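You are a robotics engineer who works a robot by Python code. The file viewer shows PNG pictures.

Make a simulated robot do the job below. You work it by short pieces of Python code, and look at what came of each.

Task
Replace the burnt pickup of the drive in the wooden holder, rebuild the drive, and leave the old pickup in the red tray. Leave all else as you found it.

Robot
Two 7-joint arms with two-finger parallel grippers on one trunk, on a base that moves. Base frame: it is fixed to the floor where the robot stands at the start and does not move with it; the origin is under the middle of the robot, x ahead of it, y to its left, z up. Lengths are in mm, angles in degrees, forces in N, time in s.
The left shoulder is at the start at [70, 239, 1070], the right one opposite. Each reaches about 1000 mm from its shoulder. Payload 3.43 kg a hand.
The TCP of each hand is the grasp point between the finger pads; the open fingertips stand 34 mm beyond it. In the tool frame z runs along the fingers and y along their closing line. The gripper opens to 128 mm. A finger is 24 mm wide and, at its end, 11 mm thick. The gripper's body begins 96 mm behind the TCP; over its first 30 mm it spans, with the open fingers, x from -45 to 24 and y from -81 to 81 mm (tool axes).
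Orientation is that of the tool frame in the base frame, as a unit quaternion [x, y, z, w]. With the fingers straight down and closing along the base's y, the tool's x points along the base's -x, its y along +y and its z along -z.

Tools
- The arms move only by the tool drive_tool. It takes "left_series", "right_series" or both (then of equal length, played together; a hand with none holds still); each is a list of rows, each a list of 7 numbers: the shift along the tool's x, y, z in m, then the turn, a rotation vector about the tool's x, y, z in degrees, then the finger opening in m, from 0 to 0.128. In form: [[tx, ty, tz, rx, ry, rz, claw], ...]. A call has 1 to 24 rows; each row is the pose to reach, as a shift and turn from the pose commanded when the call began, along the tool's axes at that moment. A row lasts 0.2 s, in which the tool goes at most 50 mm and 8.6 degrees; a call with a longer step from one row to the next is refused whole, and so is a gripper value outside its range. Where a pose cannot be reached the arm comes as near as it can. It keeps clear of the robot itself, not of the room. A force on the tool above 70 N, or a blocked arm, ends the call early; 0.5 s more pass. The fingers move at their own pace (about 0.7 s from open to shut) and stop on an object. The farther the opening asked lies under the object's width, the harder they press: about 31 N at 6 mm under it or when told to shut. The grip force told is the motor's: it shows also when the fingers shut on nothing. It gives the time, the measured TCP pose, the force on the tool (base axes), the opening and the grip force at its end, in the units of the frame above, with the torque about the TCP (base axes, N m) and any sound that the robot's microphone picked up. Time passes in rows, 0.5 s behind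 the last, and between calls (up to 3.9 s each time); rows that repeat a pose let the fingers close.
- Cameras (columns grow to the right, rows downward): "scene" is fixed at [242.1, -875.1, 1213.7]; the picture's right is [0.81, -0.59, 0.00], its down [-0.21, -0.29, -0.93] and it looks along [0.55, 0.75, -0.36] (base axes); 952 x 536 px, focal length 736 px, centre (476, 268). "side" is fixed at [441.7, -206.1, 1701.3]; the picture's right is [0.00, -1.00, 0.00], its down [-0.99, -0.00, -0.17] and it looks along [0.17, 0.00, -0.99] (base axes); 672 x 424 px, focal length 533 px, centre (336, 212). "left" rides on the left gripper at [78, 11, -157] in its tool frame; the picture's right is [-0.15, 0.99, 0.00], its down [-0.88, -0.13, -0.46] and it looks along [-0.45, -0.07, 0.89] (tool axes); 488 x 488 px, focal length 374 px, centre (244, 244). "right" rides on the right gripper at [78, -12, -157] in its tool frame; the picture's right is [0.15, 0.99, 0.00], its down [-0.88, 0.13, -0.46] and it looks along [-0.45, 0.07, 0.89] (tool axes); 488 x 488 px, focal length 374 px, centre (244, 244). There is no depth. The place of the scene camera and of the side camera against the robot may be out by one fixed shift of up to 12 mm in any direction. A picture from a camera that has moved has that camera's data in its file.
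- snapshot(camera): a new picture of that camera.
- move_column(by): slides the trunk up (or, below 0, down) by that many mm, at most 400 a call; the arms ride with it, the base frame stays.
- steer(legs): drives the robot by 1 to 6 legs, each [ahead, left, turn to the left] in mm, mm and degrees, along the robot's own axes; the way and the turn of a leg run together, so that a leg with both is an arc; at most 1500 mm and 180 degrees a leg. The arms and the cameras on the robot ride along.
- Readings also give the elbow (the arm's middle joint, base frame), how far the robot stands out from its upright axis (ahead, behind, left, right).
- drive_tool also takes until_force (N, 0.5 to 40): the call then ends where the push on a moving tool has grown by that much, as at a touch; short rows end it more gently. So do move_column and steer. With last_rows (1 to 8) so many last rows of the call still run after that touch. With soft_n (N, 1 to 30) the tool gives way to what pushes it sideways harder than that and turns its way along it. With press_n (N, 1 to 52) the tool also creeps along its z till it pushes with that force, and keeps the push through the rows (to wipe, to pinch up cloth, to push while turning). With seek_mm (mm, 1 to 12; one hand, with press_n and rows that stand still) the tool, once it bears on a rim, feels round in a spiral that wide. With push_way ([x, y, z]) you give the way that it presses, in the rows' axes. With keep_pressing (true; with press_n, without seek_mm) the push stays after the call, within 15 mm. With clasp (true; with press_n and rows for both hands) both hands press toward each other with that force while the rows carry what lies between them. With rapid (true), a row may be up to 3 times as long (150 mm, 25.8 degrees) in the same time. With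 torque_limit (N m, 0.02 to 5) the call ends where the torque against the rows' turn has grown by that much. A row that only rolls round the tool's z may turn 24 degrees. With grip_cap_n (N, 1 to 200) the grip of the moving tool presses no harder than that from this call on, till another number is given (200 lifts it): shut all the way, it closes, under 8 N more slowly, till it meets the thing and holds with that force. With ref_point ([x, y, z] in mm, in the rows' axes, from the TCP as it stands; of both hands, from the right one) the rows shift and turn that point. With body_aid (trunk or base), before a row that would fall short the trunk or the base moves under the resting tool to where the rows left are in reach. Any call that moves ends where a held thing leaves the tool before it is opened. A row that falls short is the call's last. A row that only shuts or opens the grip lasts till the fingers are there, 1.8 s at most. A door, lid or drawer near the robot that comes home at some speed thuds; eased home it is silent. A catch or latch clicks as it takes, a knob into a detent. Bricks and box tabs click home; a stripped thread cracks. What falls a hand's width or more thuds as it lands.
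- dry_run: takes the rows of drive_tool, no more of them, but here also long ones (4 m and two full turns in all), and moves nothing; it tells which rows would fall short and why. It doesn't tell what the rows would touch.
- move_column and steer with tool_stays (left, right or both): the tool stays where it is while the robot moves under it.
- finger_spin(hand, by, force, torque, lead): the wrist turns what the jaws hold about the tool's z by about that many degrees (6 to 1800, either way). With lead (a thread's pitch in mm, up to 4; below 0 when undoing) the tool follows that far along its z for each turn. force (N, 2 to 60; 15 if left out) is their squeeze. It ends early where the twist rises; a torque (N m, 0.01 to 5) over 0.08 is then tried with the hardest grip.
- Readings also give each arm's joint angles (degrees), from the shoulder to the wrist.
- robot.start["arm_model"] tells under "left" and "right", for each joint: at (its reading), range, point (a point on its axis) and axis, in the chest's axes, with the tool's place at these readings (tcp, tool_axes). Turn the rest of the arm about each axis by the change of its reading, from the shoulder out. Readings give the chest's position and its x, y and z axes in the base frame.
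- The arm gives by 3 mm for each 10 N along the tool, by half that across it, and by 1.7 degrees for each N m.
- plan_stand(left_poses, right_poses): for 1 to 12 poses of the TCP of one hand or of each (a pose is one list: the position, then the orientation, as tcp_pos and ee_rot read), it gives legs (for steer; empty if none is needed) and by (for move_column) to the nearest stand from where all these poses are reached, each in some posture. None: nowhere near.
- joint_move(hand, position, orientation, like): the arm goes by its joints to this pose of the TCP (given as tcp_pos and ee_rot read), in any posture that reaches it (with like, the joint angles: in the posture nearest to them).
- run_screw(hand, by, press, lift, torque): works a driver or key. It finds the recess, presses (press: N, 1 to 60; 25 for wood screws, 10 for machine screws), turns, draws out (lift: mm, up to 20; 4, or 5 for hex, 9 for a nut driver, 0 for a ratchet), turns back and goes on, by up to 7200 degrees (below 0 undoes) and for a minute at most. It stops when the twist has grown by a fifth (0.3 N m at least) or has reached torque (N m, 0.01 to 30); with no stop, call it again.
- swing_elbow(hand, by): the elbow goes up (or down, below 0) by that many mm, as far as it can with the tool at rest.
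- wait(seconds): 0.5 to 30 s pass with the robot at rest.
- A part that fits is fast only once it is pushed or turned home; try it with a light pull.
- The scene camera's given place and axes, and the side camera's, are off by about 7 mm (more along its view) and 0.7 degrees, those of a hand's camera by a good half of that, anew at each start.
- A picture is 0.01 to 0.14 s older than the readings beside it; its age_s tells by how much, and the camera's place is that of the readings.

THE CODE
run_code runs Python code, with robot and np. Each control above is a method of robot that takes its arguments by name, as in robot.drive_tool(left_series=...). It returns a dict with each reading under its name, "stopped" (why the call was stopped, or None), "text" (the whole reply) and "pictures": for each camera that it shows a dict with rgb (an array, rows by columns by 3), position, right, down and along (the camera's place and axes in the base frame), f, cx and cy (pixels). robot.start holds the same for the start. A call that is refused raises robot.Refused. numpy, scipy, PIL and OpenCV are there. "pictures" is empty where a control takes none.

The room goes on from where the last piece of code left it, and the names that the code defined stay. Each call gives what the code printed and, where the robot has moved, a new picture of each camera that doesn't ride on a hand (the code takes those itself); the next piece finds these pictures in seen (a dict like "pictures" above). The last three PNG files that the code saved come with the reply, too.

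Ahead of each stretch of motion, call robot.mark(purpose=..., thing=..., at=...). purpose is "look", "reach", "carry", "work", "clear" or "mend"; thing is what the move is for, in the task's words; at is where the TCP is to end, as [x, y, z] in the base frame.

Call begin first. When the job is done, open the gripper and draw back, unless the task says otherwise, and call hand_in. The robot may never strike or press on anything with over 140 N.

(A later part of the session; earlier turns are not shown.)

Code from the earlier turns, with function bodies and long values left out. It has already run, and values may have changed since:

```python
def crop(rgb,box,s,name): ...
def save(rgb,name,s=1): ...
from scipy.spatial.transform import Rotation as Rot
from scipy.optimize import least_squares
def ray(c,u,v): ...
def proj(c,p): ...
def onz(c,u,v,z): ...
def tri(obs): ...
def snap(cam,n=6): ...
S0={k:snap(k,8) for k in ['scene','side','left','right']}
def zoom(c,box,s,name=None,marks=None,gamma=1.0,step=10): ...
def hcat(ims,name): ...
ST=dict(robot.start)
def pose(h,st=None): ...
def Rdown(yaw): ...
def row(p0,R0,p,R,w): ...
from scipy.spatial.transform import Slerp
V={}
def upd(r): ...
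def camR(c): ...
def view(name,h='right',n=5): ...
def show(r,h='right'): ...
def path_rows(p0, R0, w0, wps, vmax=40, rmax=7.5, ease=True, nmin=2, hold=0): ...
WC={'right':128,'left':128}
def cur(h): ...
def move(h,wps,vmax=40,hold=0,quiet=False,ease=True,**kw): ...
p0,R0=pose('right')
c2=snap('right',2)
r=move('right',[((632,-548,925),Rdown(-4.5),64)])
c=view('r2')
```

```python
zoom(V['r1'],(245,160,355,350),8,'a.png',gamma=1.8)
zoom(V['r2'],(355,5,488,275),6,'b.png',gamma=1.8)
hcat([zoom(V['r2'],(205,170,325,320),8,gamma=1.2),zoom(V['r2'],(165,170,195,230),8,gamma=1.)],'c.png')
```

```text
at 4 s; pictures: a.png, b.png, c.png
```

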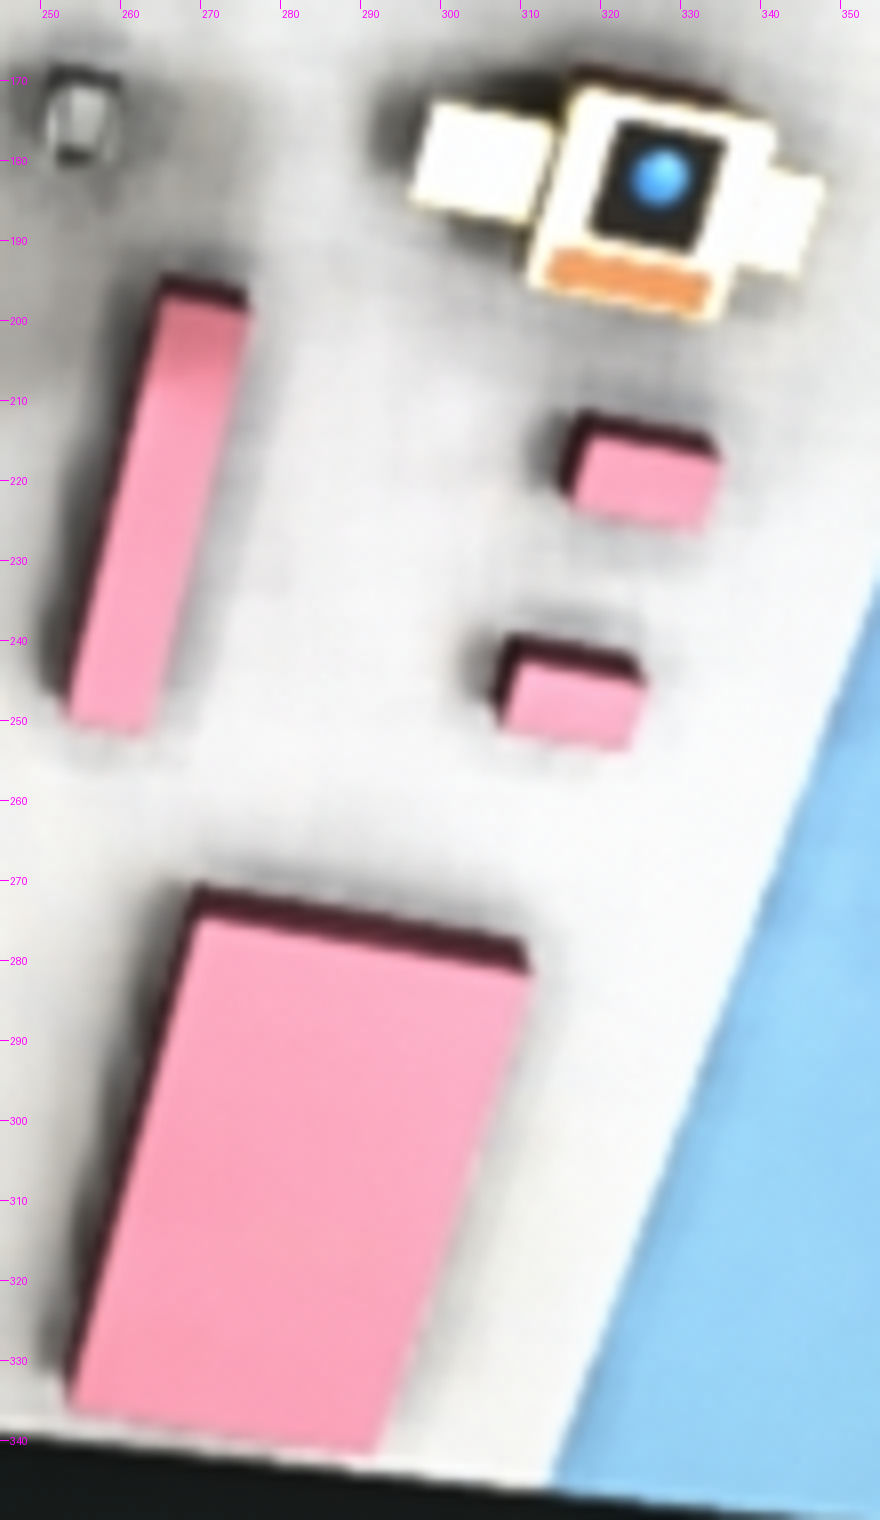

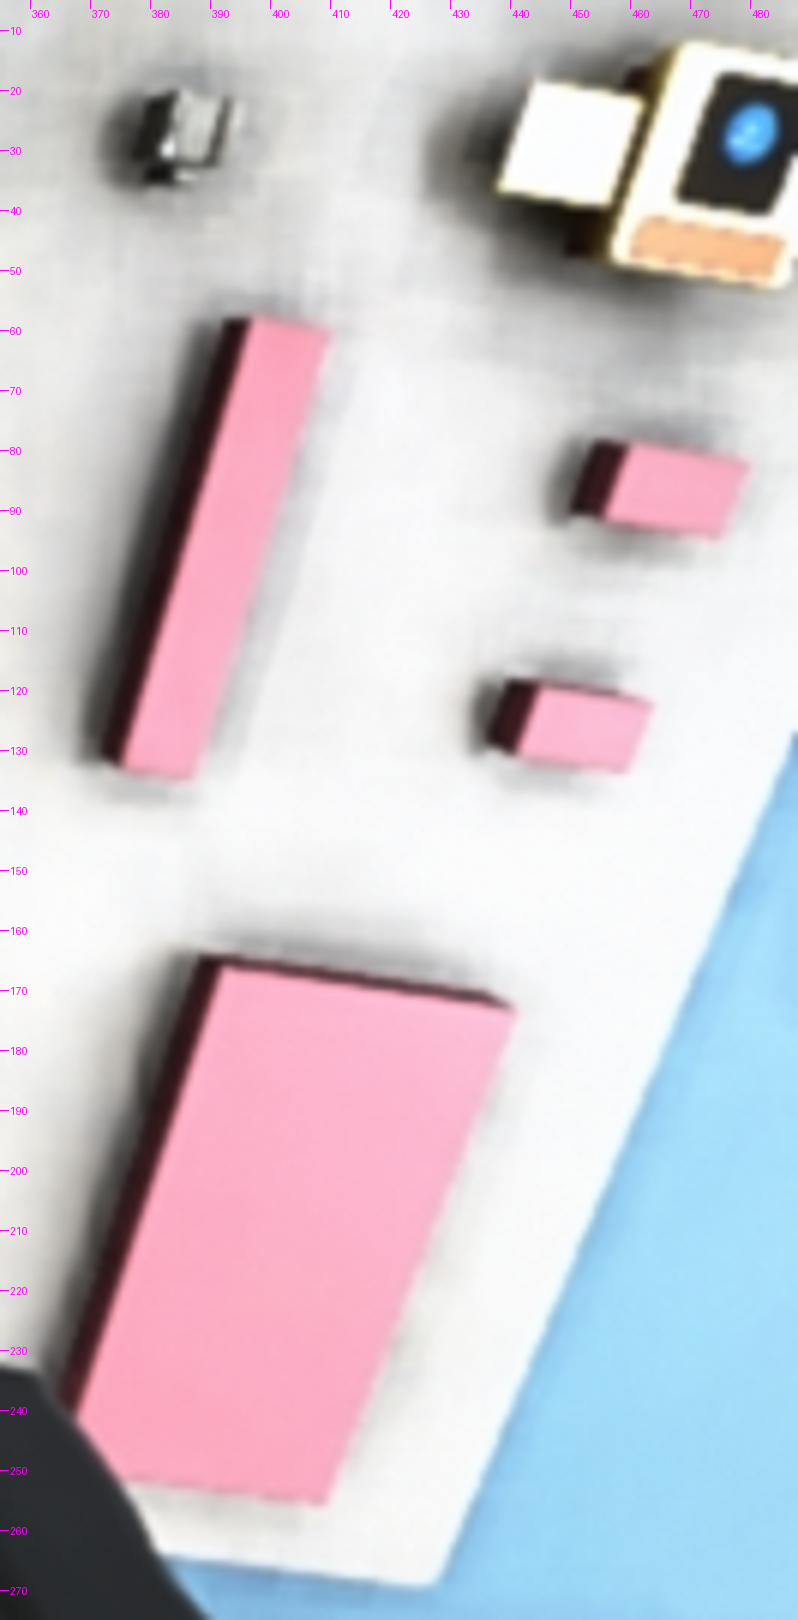

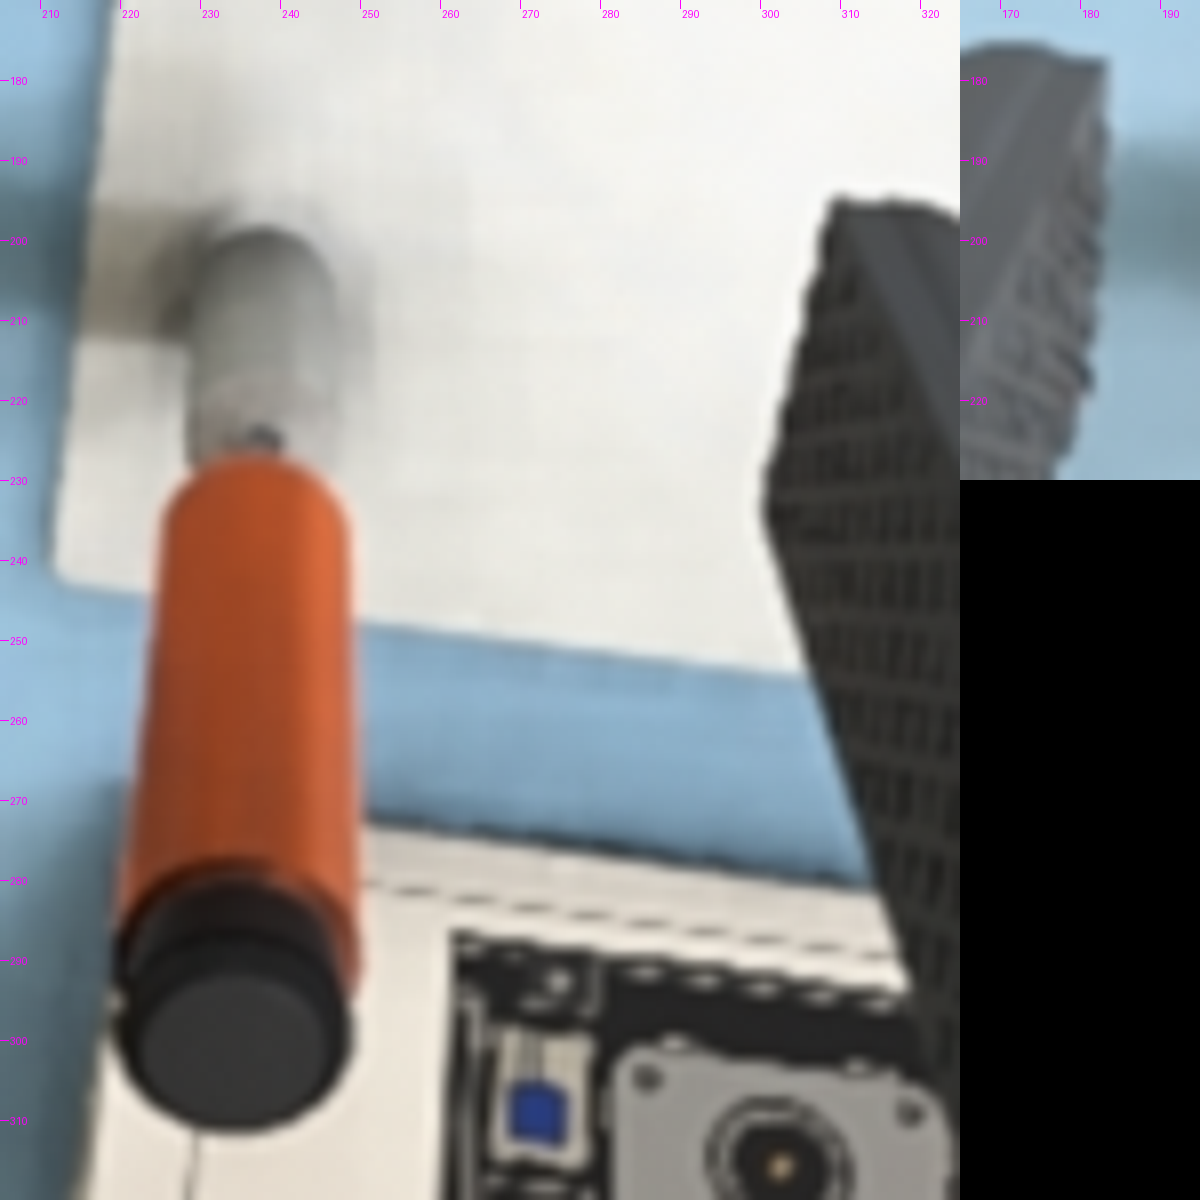

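```python
V['scene']=S0['scene'];V['side']=S0['side']
OBS={}
def add(view,box,s,d):
    for k,(x,y) in d.items(): OBS.setdefault(k,{})[view]=(box[0]+x/s,box[1]+y/s)
add('r1',(245,160),8,dict(bA=(199,916),bB=(534,975),bC=(374,1456),bD=(68,1410),lA=(163,296),lB=(252,312),lC=(146,736),lD=(66,720),
 s1A=(591,434),s1B=(723,459),s1C=(702,533),s1D=(571,508),s2A=(521,659),s2B=(649,683),s2C=(627,752),s2D=(501,729),lens=(660,178)))
add('r2',(355,5),6,dict(bA=(222,965),bB=(517,1011),bC=(326,1505),lA=(253,316),lB=(331,330),lC=(193,781),lD=(121,768),
 s1A=(630,441),s1B=(750,463),s1C=(722,539),s1D=(604,518),s2A=(541,684),s2B=(654,703),s2C=(627,773),s2D=(516,755),lens=(751,132)))
add('scene',(420,415),7,dict(bB=(722,26),bA=(882,162),bD=(1287,5),lB=(483,379),lA=(521,418),lD=(836,287),lC=(796,250),
 s1B=(317,154),s1A=(373,209),s1D=(422,191),s1C=(366,138),s2B=(484,96),s2A=(541,148),s2D=(588,131),s2C=(532,79),lens=(186,248),p3=(1018,367),p2=(1163,489),p1=(1318,624)))
add('scene',(330,320),3.5,dict(bC=(877,272)))
add('side',(425,135),7,dict(bC=(196,122),bD=(354,133),bA=(341,410),bB=(186,398),lC=(384,503),lD=(421,505),lA=(412,703),lB=(376,700),lens=(237,779),cap=(1008,110)))
add('r0',(110,200),5,dict(lens=(767,466)))
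add('r2',(205,170),8,dict(cap=(232,1043)))
add('scene',(630,335),7,dict(cap=(367,138)))
hcat([zoom(V['r2'],(245,115,345,150),8,gamma=1.8),zoom(V['r1'],(140,230,230,260),8,gamma=1.8)],'a.png')
zoom(V['r0'],(120,205,425,355),5,'b.png',gamma=1.8)
hcat([zoom(V['r1'],(130,50,190,100),8,gamma=1.5),zoom(V['r1'],(380,100,488,295),6,gamma=1.2)],'c.png')
```

```text
at 4 s; pictures: a.png, b.png, c.png
```

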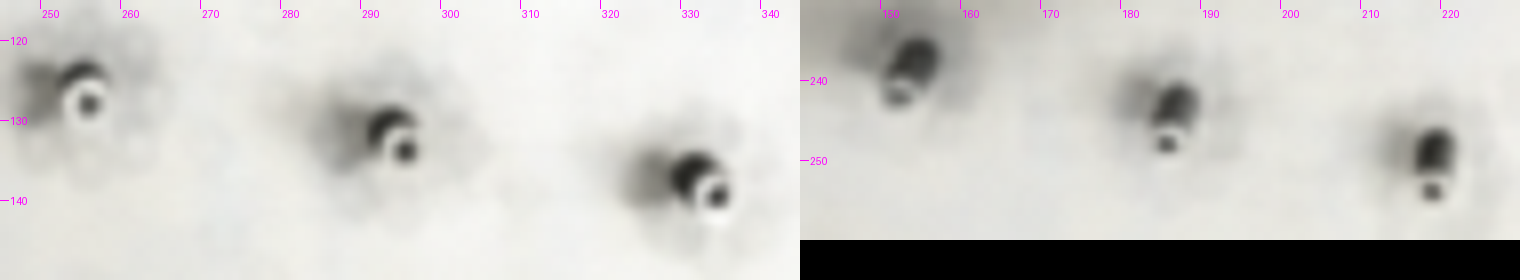

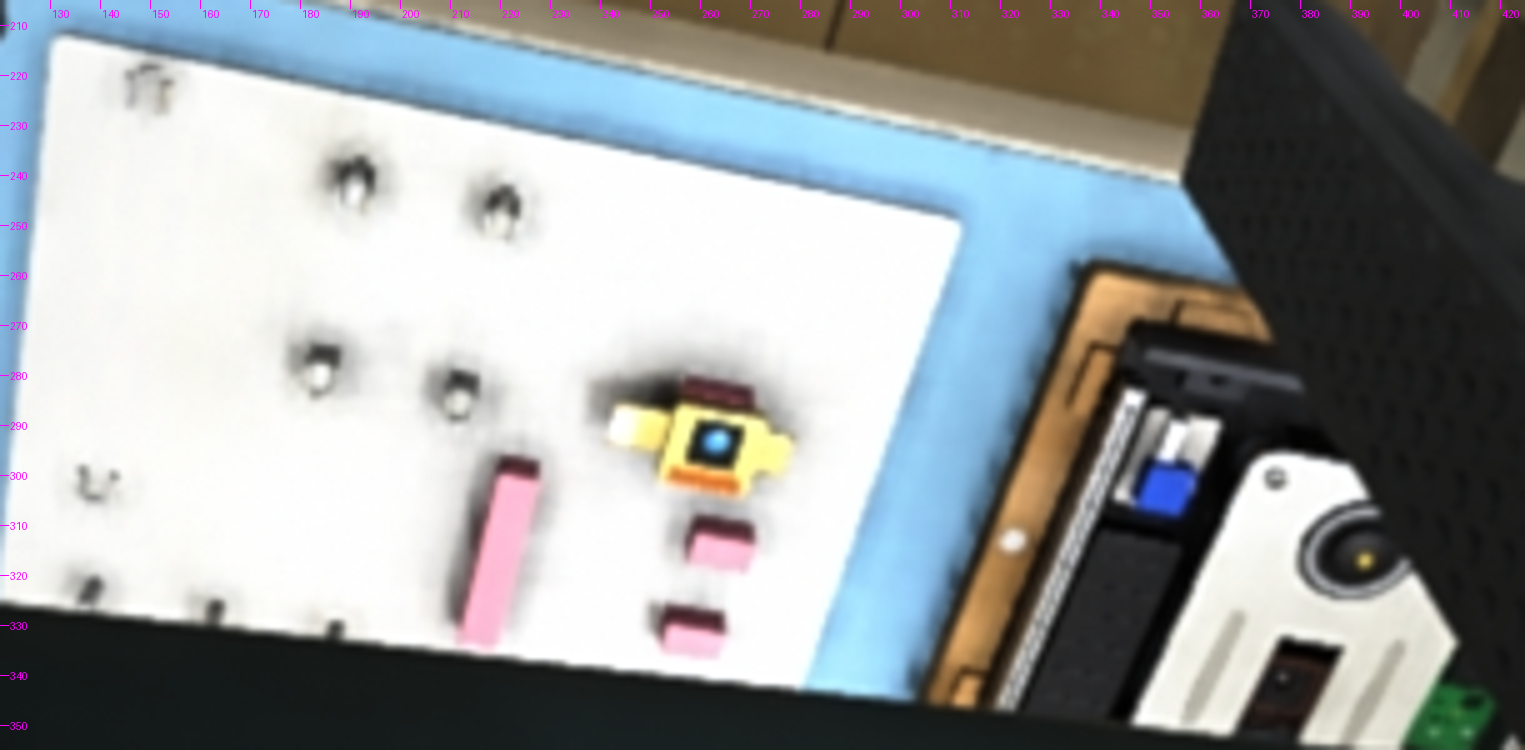

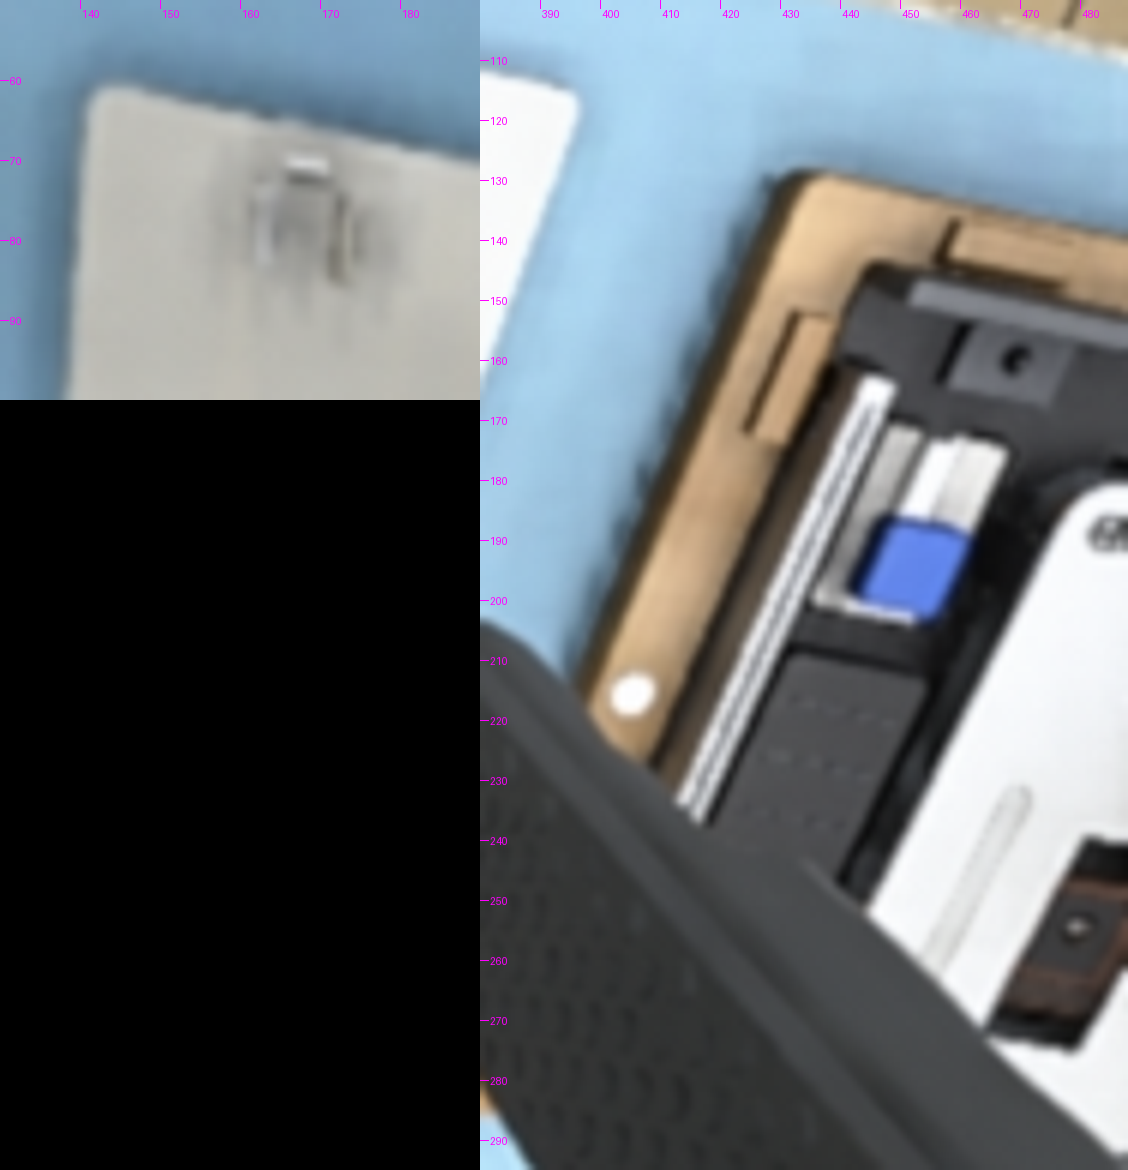

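```python
add('r2',(245,115),8,dict(p1=(89,104),p2=(406,151),p3=(717,196)))
add('r1',(140-100,230),8,dict(p1=(898,97),p2=(1167,144),p3=(1432,191)))
add('r1',(0,0),1,dict(mA=(141.3,60.2),mB=(397.2,115.3)))
add('r1',(300,100),6,dict(boltR=(633,694),sFR=(1110,533),holeR=(1018,359)))
add('r0',(120,205),5,dict(mA=(50,33),mB=(964,219),boltR=(1013,541),sFR=(1275,478),spin=(1365,560),holeR=(1219,381),lA=(497,473),lB=(540,478),lC=(494,650),lD=(456,644),s1C=(747,572),s1D=(686,562),s2C=(719,658),s2D=(659,649)))
add('r2',(0,0),1,dict(mD=(211.25,243.25),mC=(427.3,270)))
add('side',(425,135),7,dict(mC=(92,67),mD=(853,125),mA=(838,1067),mB=(47,1003)))
add('scene',(330,320),3.5,dict(mB=(150,496),mC=(859,241),mD=(1340,589)))
add('side',(320,175),10,dict(boltR=(941,586),sFR=(676,774),spin=(528,678),sBL=(403,270),holeR=(767,889)))
add('scene',(345,335),9,dict(boltR=(730,716),sFR=(254,535),spin=(278,382),sBL=(686,165),holeR=(183,703)))
# finger corners: (view, sign y, sign x)
FING=[('r0',-1,1,120.5,169),('r0',-1,-1,121,211),('r0',1,1,367.7,202.6),('r0',1,-1,356.6,242),('r2',-1,1,183.5,177.4),('r2',1,1,308.9,194.4),('r2',1,-1,300.2,234)]
TN={'right':np.array([77.6,-11.7,-157.3]),'left':np.array([78,11.3,-157.3])}
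RN={'right':Rot.concatenate([V[k]['R'].inv()*camR(V[k]) for k in('r0','r1','r2')]).mean(),'left':V['l0']['R'].inv()*camR(V['l0'])}
def toolpose(c):
    R=camR(c)*RN[c['hand']].inv(); return c['position']-R.apply(TN[c['hand']]),R
PT={}
def pj(pos,R,f,k1,cx,cy,X):
    d=R.inv().apply(np.atleast_2d(X)-pos); x=d[:,:2]/d[:,2:]
    x=x*(1+k1*(x**2).sum(1,keepdims=True))
    return x*f+[cx,cy]
def BA(sp=0.3,sr=0.05,sf=0.02,sk=0.03,verbose=True,extra=None):
    names=[k for k in OBS if len(OBS[k])>=2]
    views=sorted({v for k in names for v in OBS[k]}|{f[0] for f in FING})
    hv=[v for v in views if 'hand' in V[v]]
    X0=np.array([PT[k] if k in PT else tri([(V[v],*OBS[k][v]) for v in OBS[k]])[0] for k in names])
    G=['right','left','scene','side']
    def unpack(x):
        g={k:x[i*8:i*8+8] for i,k in enumerate(G)}
        fg=x[32:35]; dv={v:x[35+6*i:41+6*i] for i,v in enumerate(hv)}
        return g,fg,dv,x[35+6*len(hv):].reshape(-1,3)
    base={v:(V[v]['position'],camR(V[v])) for v in views}
    byv={v:([i for i,k in enumerate(names) if v in OBS[k]],np.array([OBS[k][v] for k in names if v in OBS[k]])) for v in views}
    def cam(v,g,dv):
        c=V[v];p,R=base[v];q=g[c.get('hand',v)]
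        if v in dv: p=p+dv[v][:3];R=Rot.from_rotvec(dv[v][3:],degrees=True)*R
        return p+R.apply(q[:3]),R*Rot.from_rotvec(q[3:6],degrees=True),c['f']*(1+q[6]),q[7],c['cx'],c['cy']
    def res(x,split=False):
        g,fg,dv,X=unpack(x);out={}
        for v in views:
            i,uv=byv[v]
            if len(i): out[v]=((pj(*cam(v,g,dv),X[i])-uv)/0.35).ravel()
        fr=[]
        for v,sy,sx,u,w in FING:
            c=V[v];h=c['hand'];q=g[h]
            fr+=list((pj(TN[h]+RN[h].apply(q[:3]),RN[h]*Rot.from_rotvec(q[3:6],degrees=True),c['f']*(1+q[6]),q[7],244,244,[sx*fg[0],sy*(c['w']/2+fg[1]),fg[2]])[0]-[u,w])/0.4)
        out['fing']=np.array(fr)
        pr=[(fg-[12,0.5,34])/[1,1,0.3]]
        for k in G: pr.append(g[k]/([3,3,5,.4,.4,.4,sf,sk] if k in('left','right') else [8,8,10,.7,.7,.7,sf,sk]))
        for v in hv: pr.append(dv[v]/([sp]*3+[sr]*3))
        out['prior']=np.concatenate(pr)
        if extra: out['extra']=extra(dict(zip(names,X)))
        return out if split else np.concatenate(list(out.values()))
    x0=np.r_[np.zeros(32),12,.5,34,np.zeros(6*len(hv)),X0.ravel()]
    s=least_squares(res,x0,loss='soft_l1',f_scale=2,x_scale='jac')
    g,fg,dv,X=unpack(s.x)
    PT.update(dict(zip(names,X)))
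    global CAL,DV,FG
    CAL,DV,FG=g,dv,fg
    if verbose:
        sd=np.sqrt(np.diag(np.linalg.pinv(s.jac.T@s.jac)))
        print('cost',s.cost,{k:round(float(np.sqrt((r**2).mean())*.35),2) for k,r in res(s.x,True).items()})
        for i,k in enumerate(G): print(k,g[k][:6],np.round(g[k][6:],4).tolist(),'+-',sd[i*8:i*8+6],np.round(sd[i*8+6:i*8+8],4).tolist())
        print('finger',fg)
        for v in hv: print(v,dv[v])
    return s
s=BA()
for k in PT: print(k,PT[k])
s=BA(sf=1e-4,sk=1e-4)
s=BA(sf=1e-4,sk=1e-4,sp=0.01,sr=0.002)
s=BA(sf=1e-4,sk=1e-4,sp=1,sr=0.2)
```

```text
cost 35.62375446359687 {'r0': 0.19, 'r1': 0.14, 'r2': 0.15, 'scene': 0.19, 'side': 0.2, 'fing': 0.23, 'prior': 0.18}
right [ 0.03  4.    4.74  0.41 -0.    0.33] [0.0122, 0.0055] +- [0.72 0.74 2.15 0.21 0.19 0.09] [0.0089, 0.0048]
left [ 0. -0. -0.  0.  0. -0.] [-0.0, -0.0] +- [3.  3.  5.  0.4 0.4 0.4] [0.02, 0.03]
scene [-5.72 -1.54  7.87 -0.91 -0.38  0.43] [0.0025, -0.0015] +- [2.12 3.   6.85 0.28 0.18 0.18] [0.0098, 0.0207]
side [ 3.83  1.48  1.37  0.39 -0.34  0.34] [0.0134, -0.0156] +- [5.11 4.29 8.22 0.27 0.34 0.13] [0.0099, 0.0139]
finger [11.59  0.88 34.  ]
r0 [-0.08  0.01 -0.09 -0.01  0.01  0.03]
r1 [ 0.22  0.15  0.08  0.03 -0.03 -0.02]
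r2 [-0.12 -0.16  0.01 -0.01  0.03  0.01]
bA [ 628.11 -436.62  808.35]
bB [ 631.62 -398.9   808.19]
bC [ 701.22 -404.78  808.23]
bD [ 697.55 -442.46  808.62]
lA [ 557.73 -450.3   808.53]
lB [ 558.53 -441.29  808.17]
lC [ 606.21 -445.49  809.09]
lD [ 605.35 -454.24  809.05]
s1A [ 567.42 -405.77  809.1 ]
s1B [ 568.72 -391.8   809.08]
s1C [ 576.69 -392.11  808.74]
s1D [ 575.37 -406.14  809.  ]
s2A [ 593.24 -407.85  808.95]
s2B [ 594.53 -393.97  808.83]
s2C [ 602.58 -394.36  808.42]
s2D [ 601.28 -408.25  808.63]
lens [ 538.38 -406.12  815.8 ]
p3 [ 610.98 -482.44  811.27]
p2 [ 608.63 -510.27  811.58]
p1 [ 606.34 -538.12  811.43]
cap [ 666.19 -548.7   932.48]
mA [ 471.68 -548.46  801.21]
mB [ 487.23 -361.99  800.26]
boltR [ 561.64 -334.73  806.37]
sFR [ 529.28 -288.4   818.55]
holeR [ 511.03 -303.94  811.96]
spin [ 545.25 -264.53  821.14]
mD [ 702.16 -567.82  800.55]
mC [ 717.49 -381.56  801.16]
sBL [ 612.97 -244.68  818.27]
cost 38.36218216593541 {'r0': 0.19, 'r1': 0.14, 'r2': 0.15, 'scene': 0.21, 'side': 0.21, 'fing': 0.24, 'prior': 0.19}
right [-0.11  4.39  7.27  0.53  0.03  0.34] [0.0, 0.0] +- [0.65 0.58 1.08 0.16 0.17 0.09] [0.0001, 0.0001]
left [ 0. -0. -0. -0.  0. -0.] [-0.0, -0.0] +- [3.  3.  5.  0.4 0.4 0.4] [0.0001, 0.0001]
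scene [-4.68 -0.28  7.04 -0.73 -0.5   0.52] [-0.0, -0.0] +- [1.93 2.8  1.64 0.25 0.15 0.17] [0.0001, 0.0001]
side [ 5.01 -0.99  7.3   0.21 -0.48  0.34] [0.0, -0.0] +- [4.69 4.02 2.82 0.26 0.31 0.13] [0.0001, 0.0001]
finger [11.58  0.89 33.99]
r0 [-0.08  0.04 -0.17 -0.    0.02  0.03]
r1 [ 0.17  0.16  0.18  0.03 -0.03 -0.02]
r2 [-0.09 -0.21 -0.   -0.03  0.02  0.01]
cost 65.09338883149556 {'r0': 0.24, 'r1': 0.23, 'r2': 0.19, 'scene': 0.2, 'side': 0.21, 'fing': 0.64, 'prior': 0.23}
right [ 1.54  5.85  7.43  0.91 -0.36 -0.19] [0.0, 0.0] +- [0.42 0.37 1.11 0.08 0.1  0.08] [0.0001, 0.0001]
left [-0. -0.  0.  0.  0. -0.] [0.0, -0.0] +- [3.  3.  5.  0.4 0.4 0.4] [0.0001, 0.0001]
scene [-2.65 -6.82  8.36 -1.4  -0.74  0.33] [-0.0, -0.0] +- [1.67 2.5  1.12 0.21 0.13 0.12] [0.0001, 0.0001]
side [ 0.99 -2.9   9.38 -0.08 -0.17 -0.08] [0.0, -0.0] +- [4.21 3.78 2.26 0.24 0.28 0.11] [0.0001, 0.0001]
finger [11.42  0.91 33.98]
r0 [-0. -0. -0. -0.  0. -0.]
r1 [ 0.  0.  0.  0. -0.  0.]
r2 [-0. -0. -0. -0.  0.  0.]
cost 35.04265320254923 {'r0': 0.18, 'r1': 0.14, 'r2': 0.15, 'scene': 0.2, 'side': 0.2, 'fing': 0.23, 'prior': 0.17}
right [ 0.4   3.8   7.24  0.36 -0.11  0.35] [0.0, 0.0] +- [0.84 0.89 1.08 0.25 0.22 0.09] [0.0001, 0.0001]
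left [-0. -0.  0. -0. -0.  0.] [-0.0, 0.0] +- [3.  3.  5.  0.4 0.4 0.4] [0.0001, 0.0001]
scene [-6.22 -0.56  5.87 -0.75 -0.37  0.39] [0.0, -0.0] +- [2.41 3.28 2.98 0.3  0.2  0.23] [0.0001, 0.0001]
side [ 3.5  -0.19  5.67  0.31 -0.43  0.4 ] [0.0, -0.0] +- [5.09 4.52 4.35 0.3  0.33 0.17] [0.0001, 0.0001]
finger [11.59  0.87 33.99]
r0 [-0.38  0.11 -0.79  0.01  0.02  0.1 ]
r1 [ 0.05  0.31  0.23  0.04 -0.03 -0.04]
r2 [ 0.36 -0.47  0.59 -0.03  0.1   0.  ]
at 4 s; pictures: none, as the robot has not moved
```

```python
s=BA(sf=0.005,sk=0.002,verbose=False)
def cc(v):
    c=V[v] if isinstance(v,str) else v
    p,R=np.array(c['position']),camR(c); q=CAL[c.get('hand',v)]
    if isinstance(v,str) and v in DV: p=p+DV[v][:3];R=Rot.from_rotvec(DV[v][3:],degrees=True)*R
    p=p+R.apply(q[:3]);M=(R*Rot.from_rotvec(q[3:6],degrees=True)).as_matrix()
    d=dict(c);d.update(position=p,right=M[:,0],down=M[:,1],along=M[:,2],f=c['f']*(1+q[6]));return d
print(CAL['right'])
print('hole',tri([(cc('r2'),237.3,225.3),(cc('scene'),630+293/7,335+826/7),(cc('r1'),134,321.5)]))
print('cap',PT['cap'])
for z in (801,):
    print(onz(cc('scene'),630+270/7,335+1083/7,z),onz(cc('r2'),237.8,207,z))
def circ(p,r,n=16): return [np.array(p)+[r*np.cos(a),r*np.sin(a),0] for a in np.linspace(0,2*np.pi,n,endpoint=False)]
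h=tri([(cc('r2'),237.3,225.3),(cc('scene'),630+293/7,335+826/7),(cc('r1'),134,321.5)])[0]
pts=circ(h,7.)+circ([h[0],h[1],801],7.)+circ([h[0],h[1],859],7.5)+circ([h[0],h[1],924],7.5)+[h,[h[0],h[1],932.5]]
hcat([zoom(V['scene'],(645,340,710,505),7,marks=proj(cc('scene'),pts)),zoom(V['r2'],(205,185,270,320),8,marks=proj(cc('r2'),pts)),zoom(V['side'],(525,135,580,185),8,marks=proj(cc('side'),pts))],'a.png')
for k in('r0','r1','r2'): p,R=toolpose(V[k]); print(p,(R*Rdown(0).inv()).as_euler('xyz',degrees=True),V[k]['p'])
```

```text
[-0.04  4.26  6.73  0.49  0.02  0.34  0.    0.  ]
hole (array([ 668.01, -547.5 ,  839.28]), [array([ 0.4, -0.1]), array([-0.1,  0.3]), array([-0.3,  0.3])])
cap [ 666.25 -548.75  932.48]
[ 669.78 -546.84  801.  ] [ 669.03 -547.63  801.  ]
[ 391.55 -448.08  992.48] [ 0.06  0.02 -0.04] [ 390.9 -446.9  991.8]
[ 531.61 -470.55  936.48] [-0.15 -0.01 -1.65] [ 531.  -471.8  936.3]
[ 634.37 -545.56  926.02] [ 0.31  0.11 -4.73] [ 633.4 -545.9  926.2]
at 4 s; pictures: a.png
```

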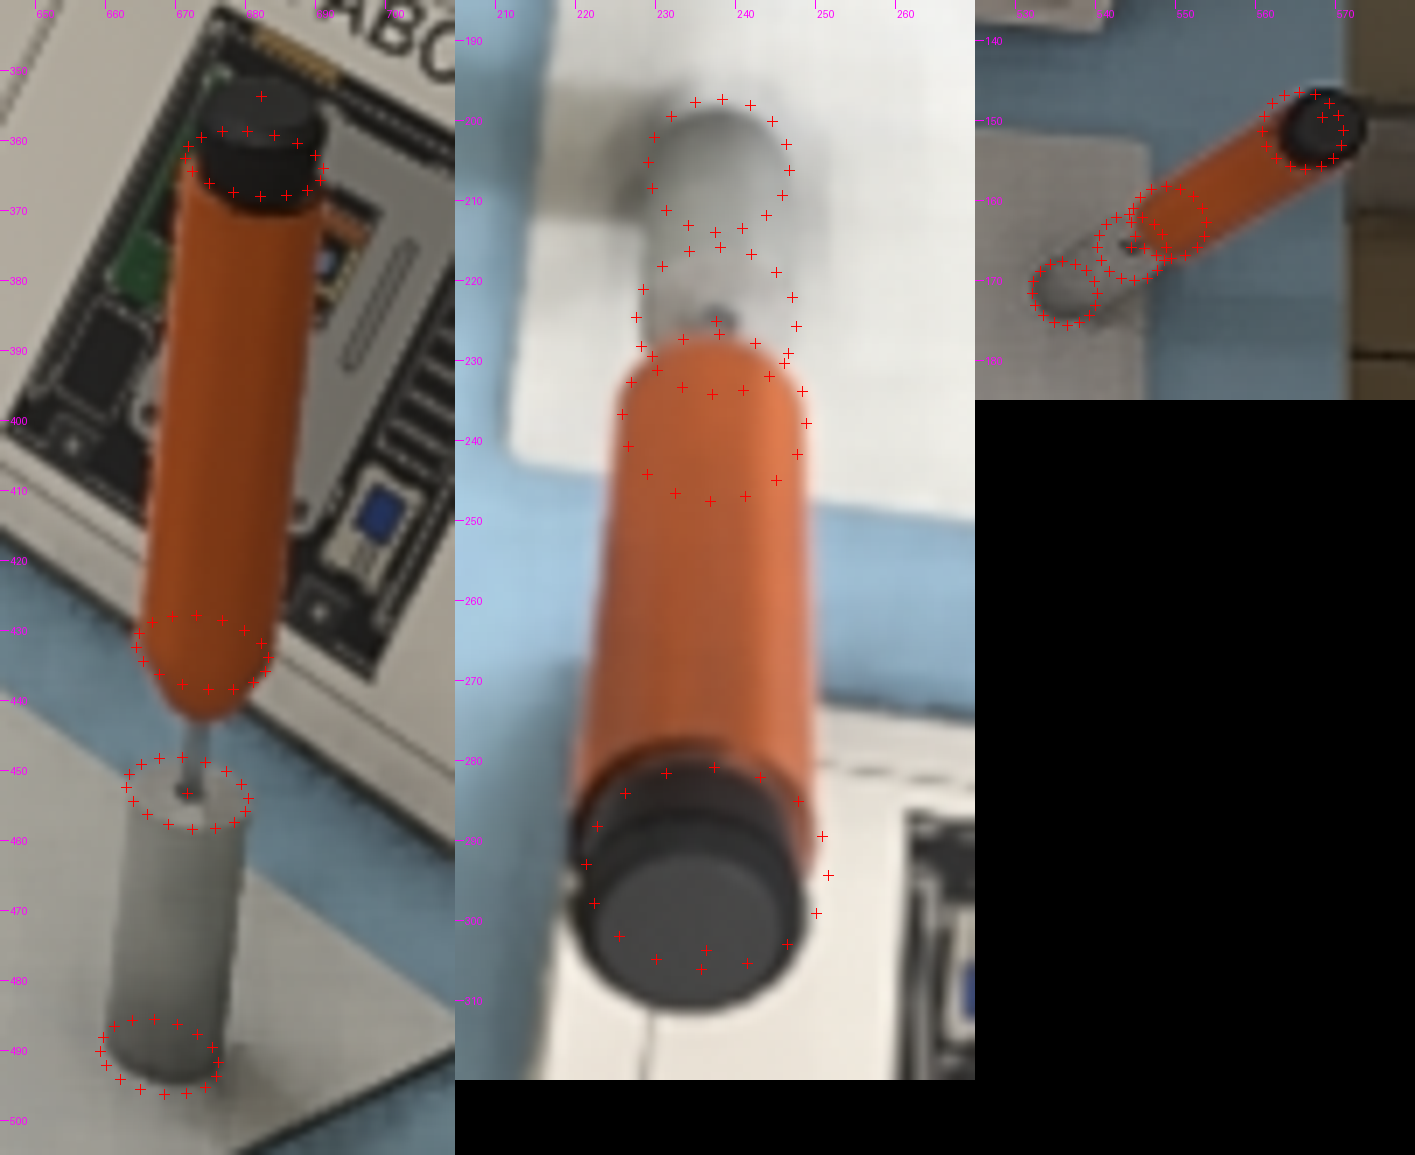

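```python
def cur(h):
    c=robot.snapshot(camera=h)['pictures'][h]; c['hand']=h
    return toolpose(c)
def rpy(R): return (R*Rdown(0).inv()).as_euler('xyz',degrees=True)
def Rtilt(yaw,zdir):
    z=np.array(zdir,float);z/=np.linalg.norm(z)
    ax=np.cross([0,0,-1],z); n=np.linalg.norm(ax)
    return (Rot.from_rotvec(ax/n*np.arcsin(n)) if n>1e-9 else Rot.identity())*Rdown(yaw)
def show(r,h='right'):
    p,R=cur(h)
    print('t',r.get('clock'),'pos',p,'rpy',rpy(R),'F',r.get(h+'_ft_force'),'T',r.get(h+'_torque'),'w',r.get(h+'_grip_width'),'gf',r.get(h+'_grip_force'),'stopped',r.get('stopped'))
    known=('clock','left_','right_','trunk','robot x','stands','chest')
    ex=[l for l in r['text'].split('\n') if not l.startswith(known)]
    if ex: print('   ',ex)
HOLE=h.copy()
Rdrv=Rtilt(-4.7,HOLE-PT['cap']); Pdrv=PT['cap']+(HOLE-PT['cap'])*(932.5-897)/(932.5-HOLE[2])
print(Pdrv,rpy(Rdrv))
r=move('right',[(Pdrv,Rdrv,28)],vmax=20)
c=view('r3'); zoom(c,(150,130,350,330),6,'a.png')
```

```text
[ 666.92 -548.27  896.99] [ 0.85 -1.01 -4.71]
t 5.2 pos [ 663.24 -549.77  895.6 ] rpy [ 0.66 -1.13 -4.93] F [-0.6, -0.4, -0.4] T [0.0, 0.02, 0.03] w 27.9 gf 0.1 stopped None
    ["right joints allow a turn about the tool's z of: [340.0, 0.0]"]
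at 5 s; pictures: scene, side, a.png
```

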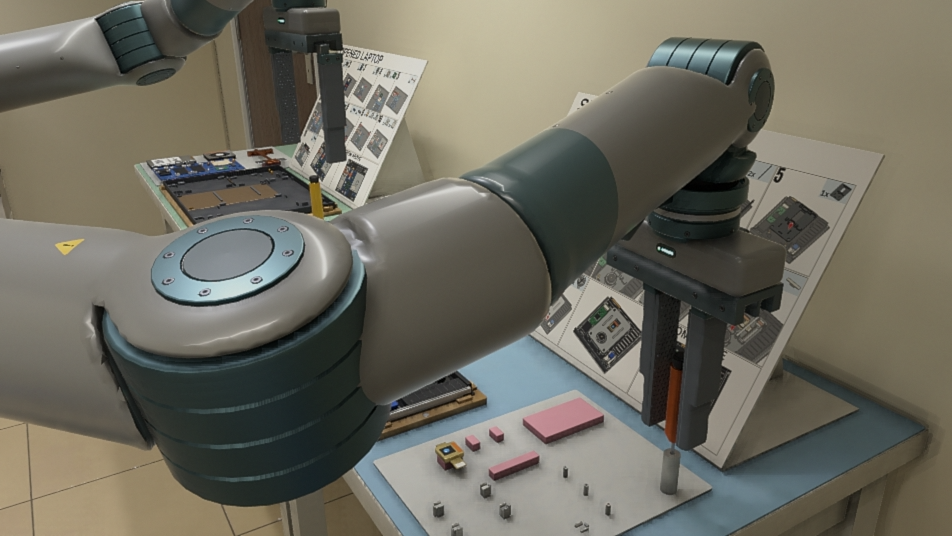

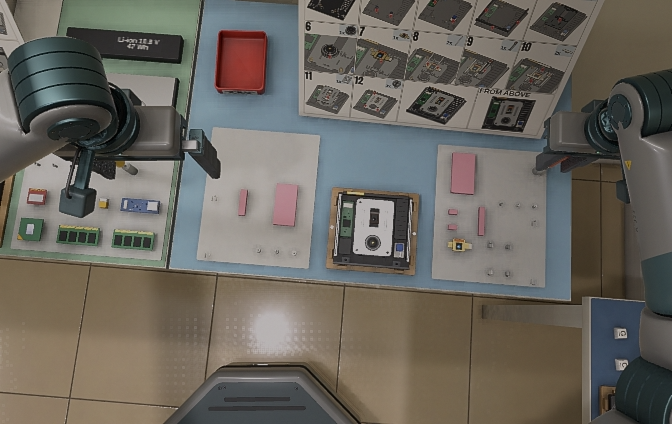

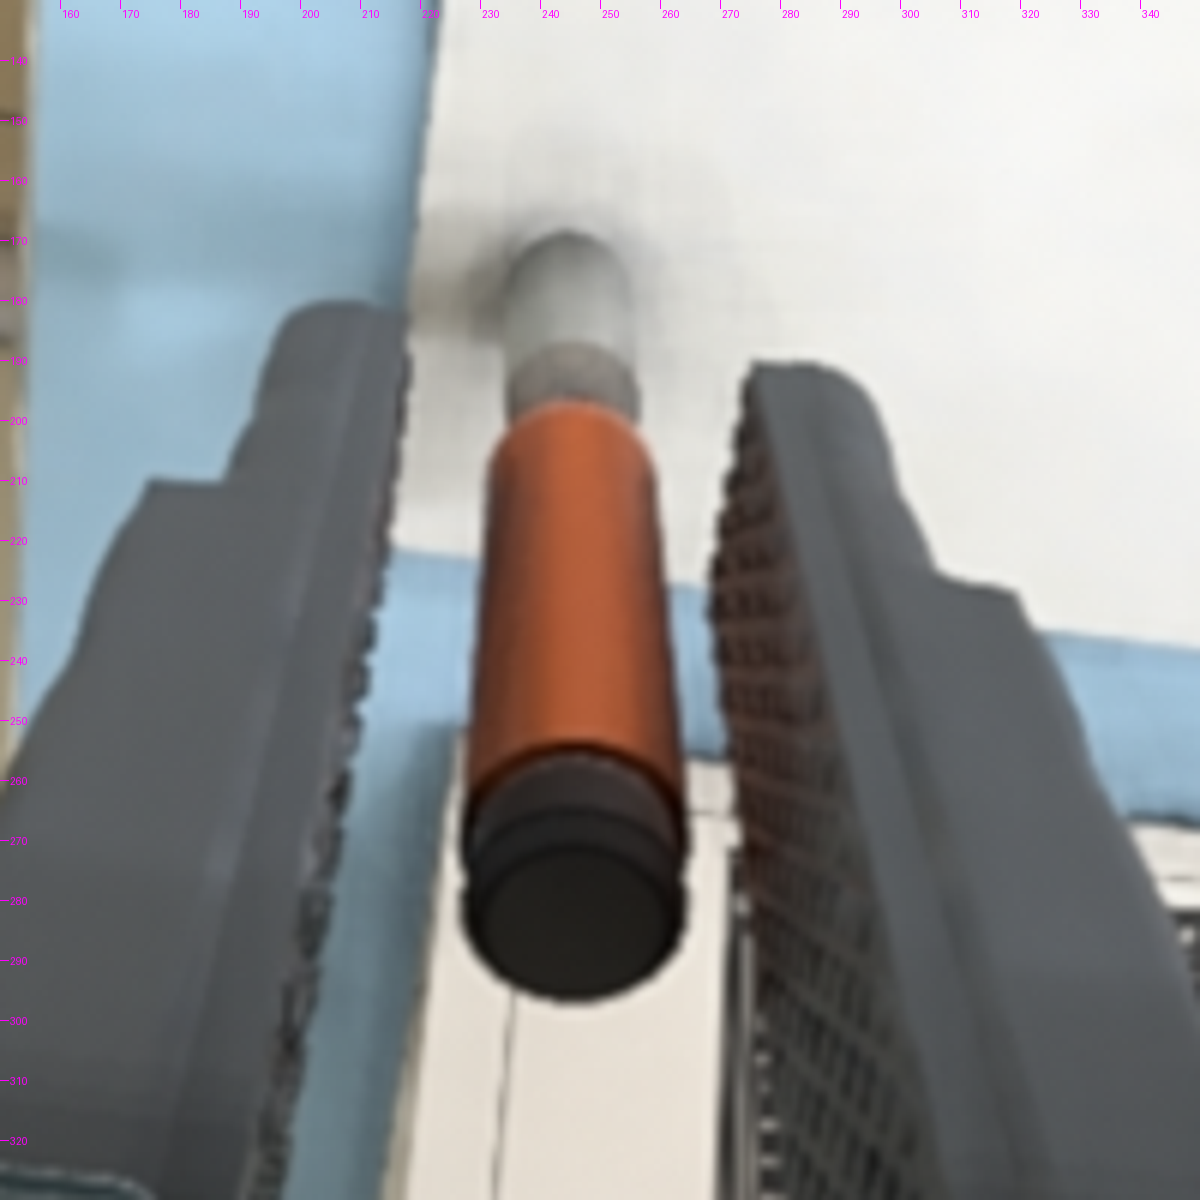

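```python
r=upd(robot.wait(seconds=1.0)); show(r); print(ST['right_tcp_pos'],ST['right_joint angles'],ST['chest position'])
```

```text
t 6.2 pos [ 663.39 -549.67  895.78] rpy [ 0.65 -1.18 -4.9 ] F [0.7, 0.1, 0.4] T [0.0, 0.05, 0.02] w 27.9 gf 0.1 stopped None
[663.0, -549.6, 897.6] [86.6, 57.8, -72.5, 70.7, -96.6, 101.6, -163.4] [3.4, -2.3, 1070.5]
at 6 s; pictures: scene, side
```

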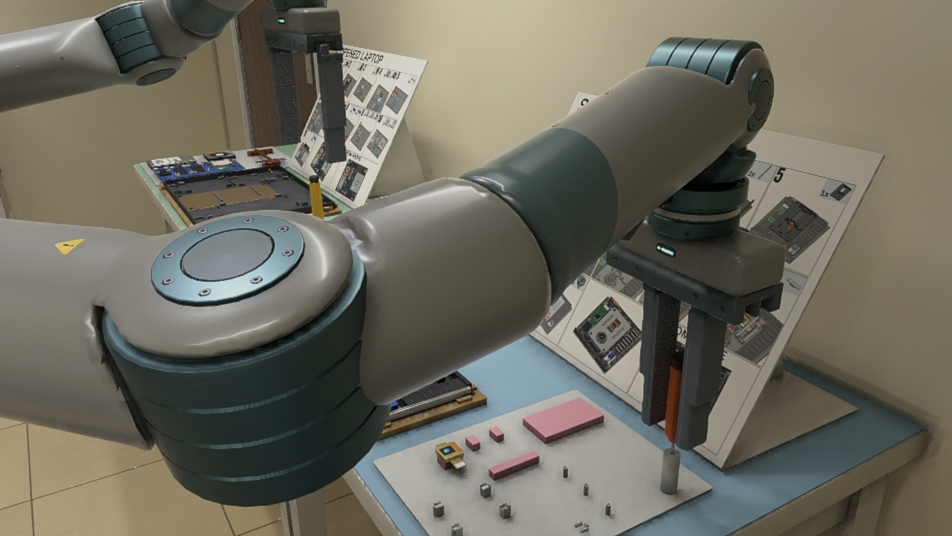

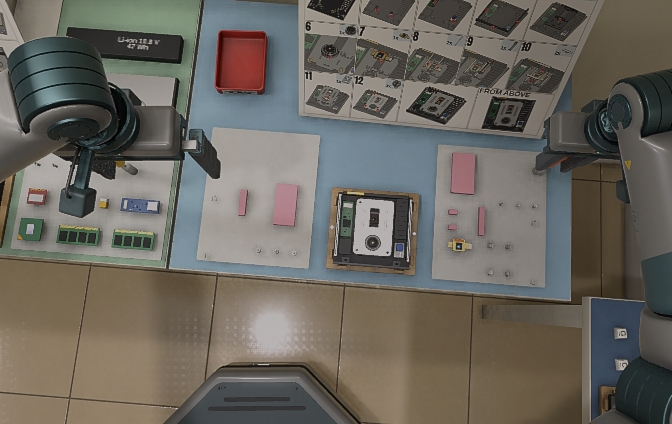

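```python
c=view('r3')
C=cc('r3')
mk={k:proj(C,p) for k,p in PT.items()}
print({k:np.round(m,1).tolist() for k,m in mk.items() if 0<m[0]<488 and 0<m[1]<340})
zoom(c,(250,0,488,250),6,'a.png',marks=list(mk.values()),gamma=1.5)
zoom(c,(200,170,300,310),8,'b.png',marks=list(mk.values()),gamma=.7)
```

```text
{'bA': [426.9, 129.2], 'bB': [484.0, 138.2], 'bC': [441.5, 236.3], 'bD': [391.1, 229.6], 'lC': [423.3, 90.8], 'lD': [409.1, 88.3], 's2D': [487.2, 85.4], 'p3': [361.1, 96.1], 'p2': [315.0, 89.1], 'p1': [267.9, 81.9], 'cap': [247.4, 285.2], 'mD': [214.3, 222.2], 'mC': [460.7, 252.8]}
at 6 s; pictures: a.png, b.png
```

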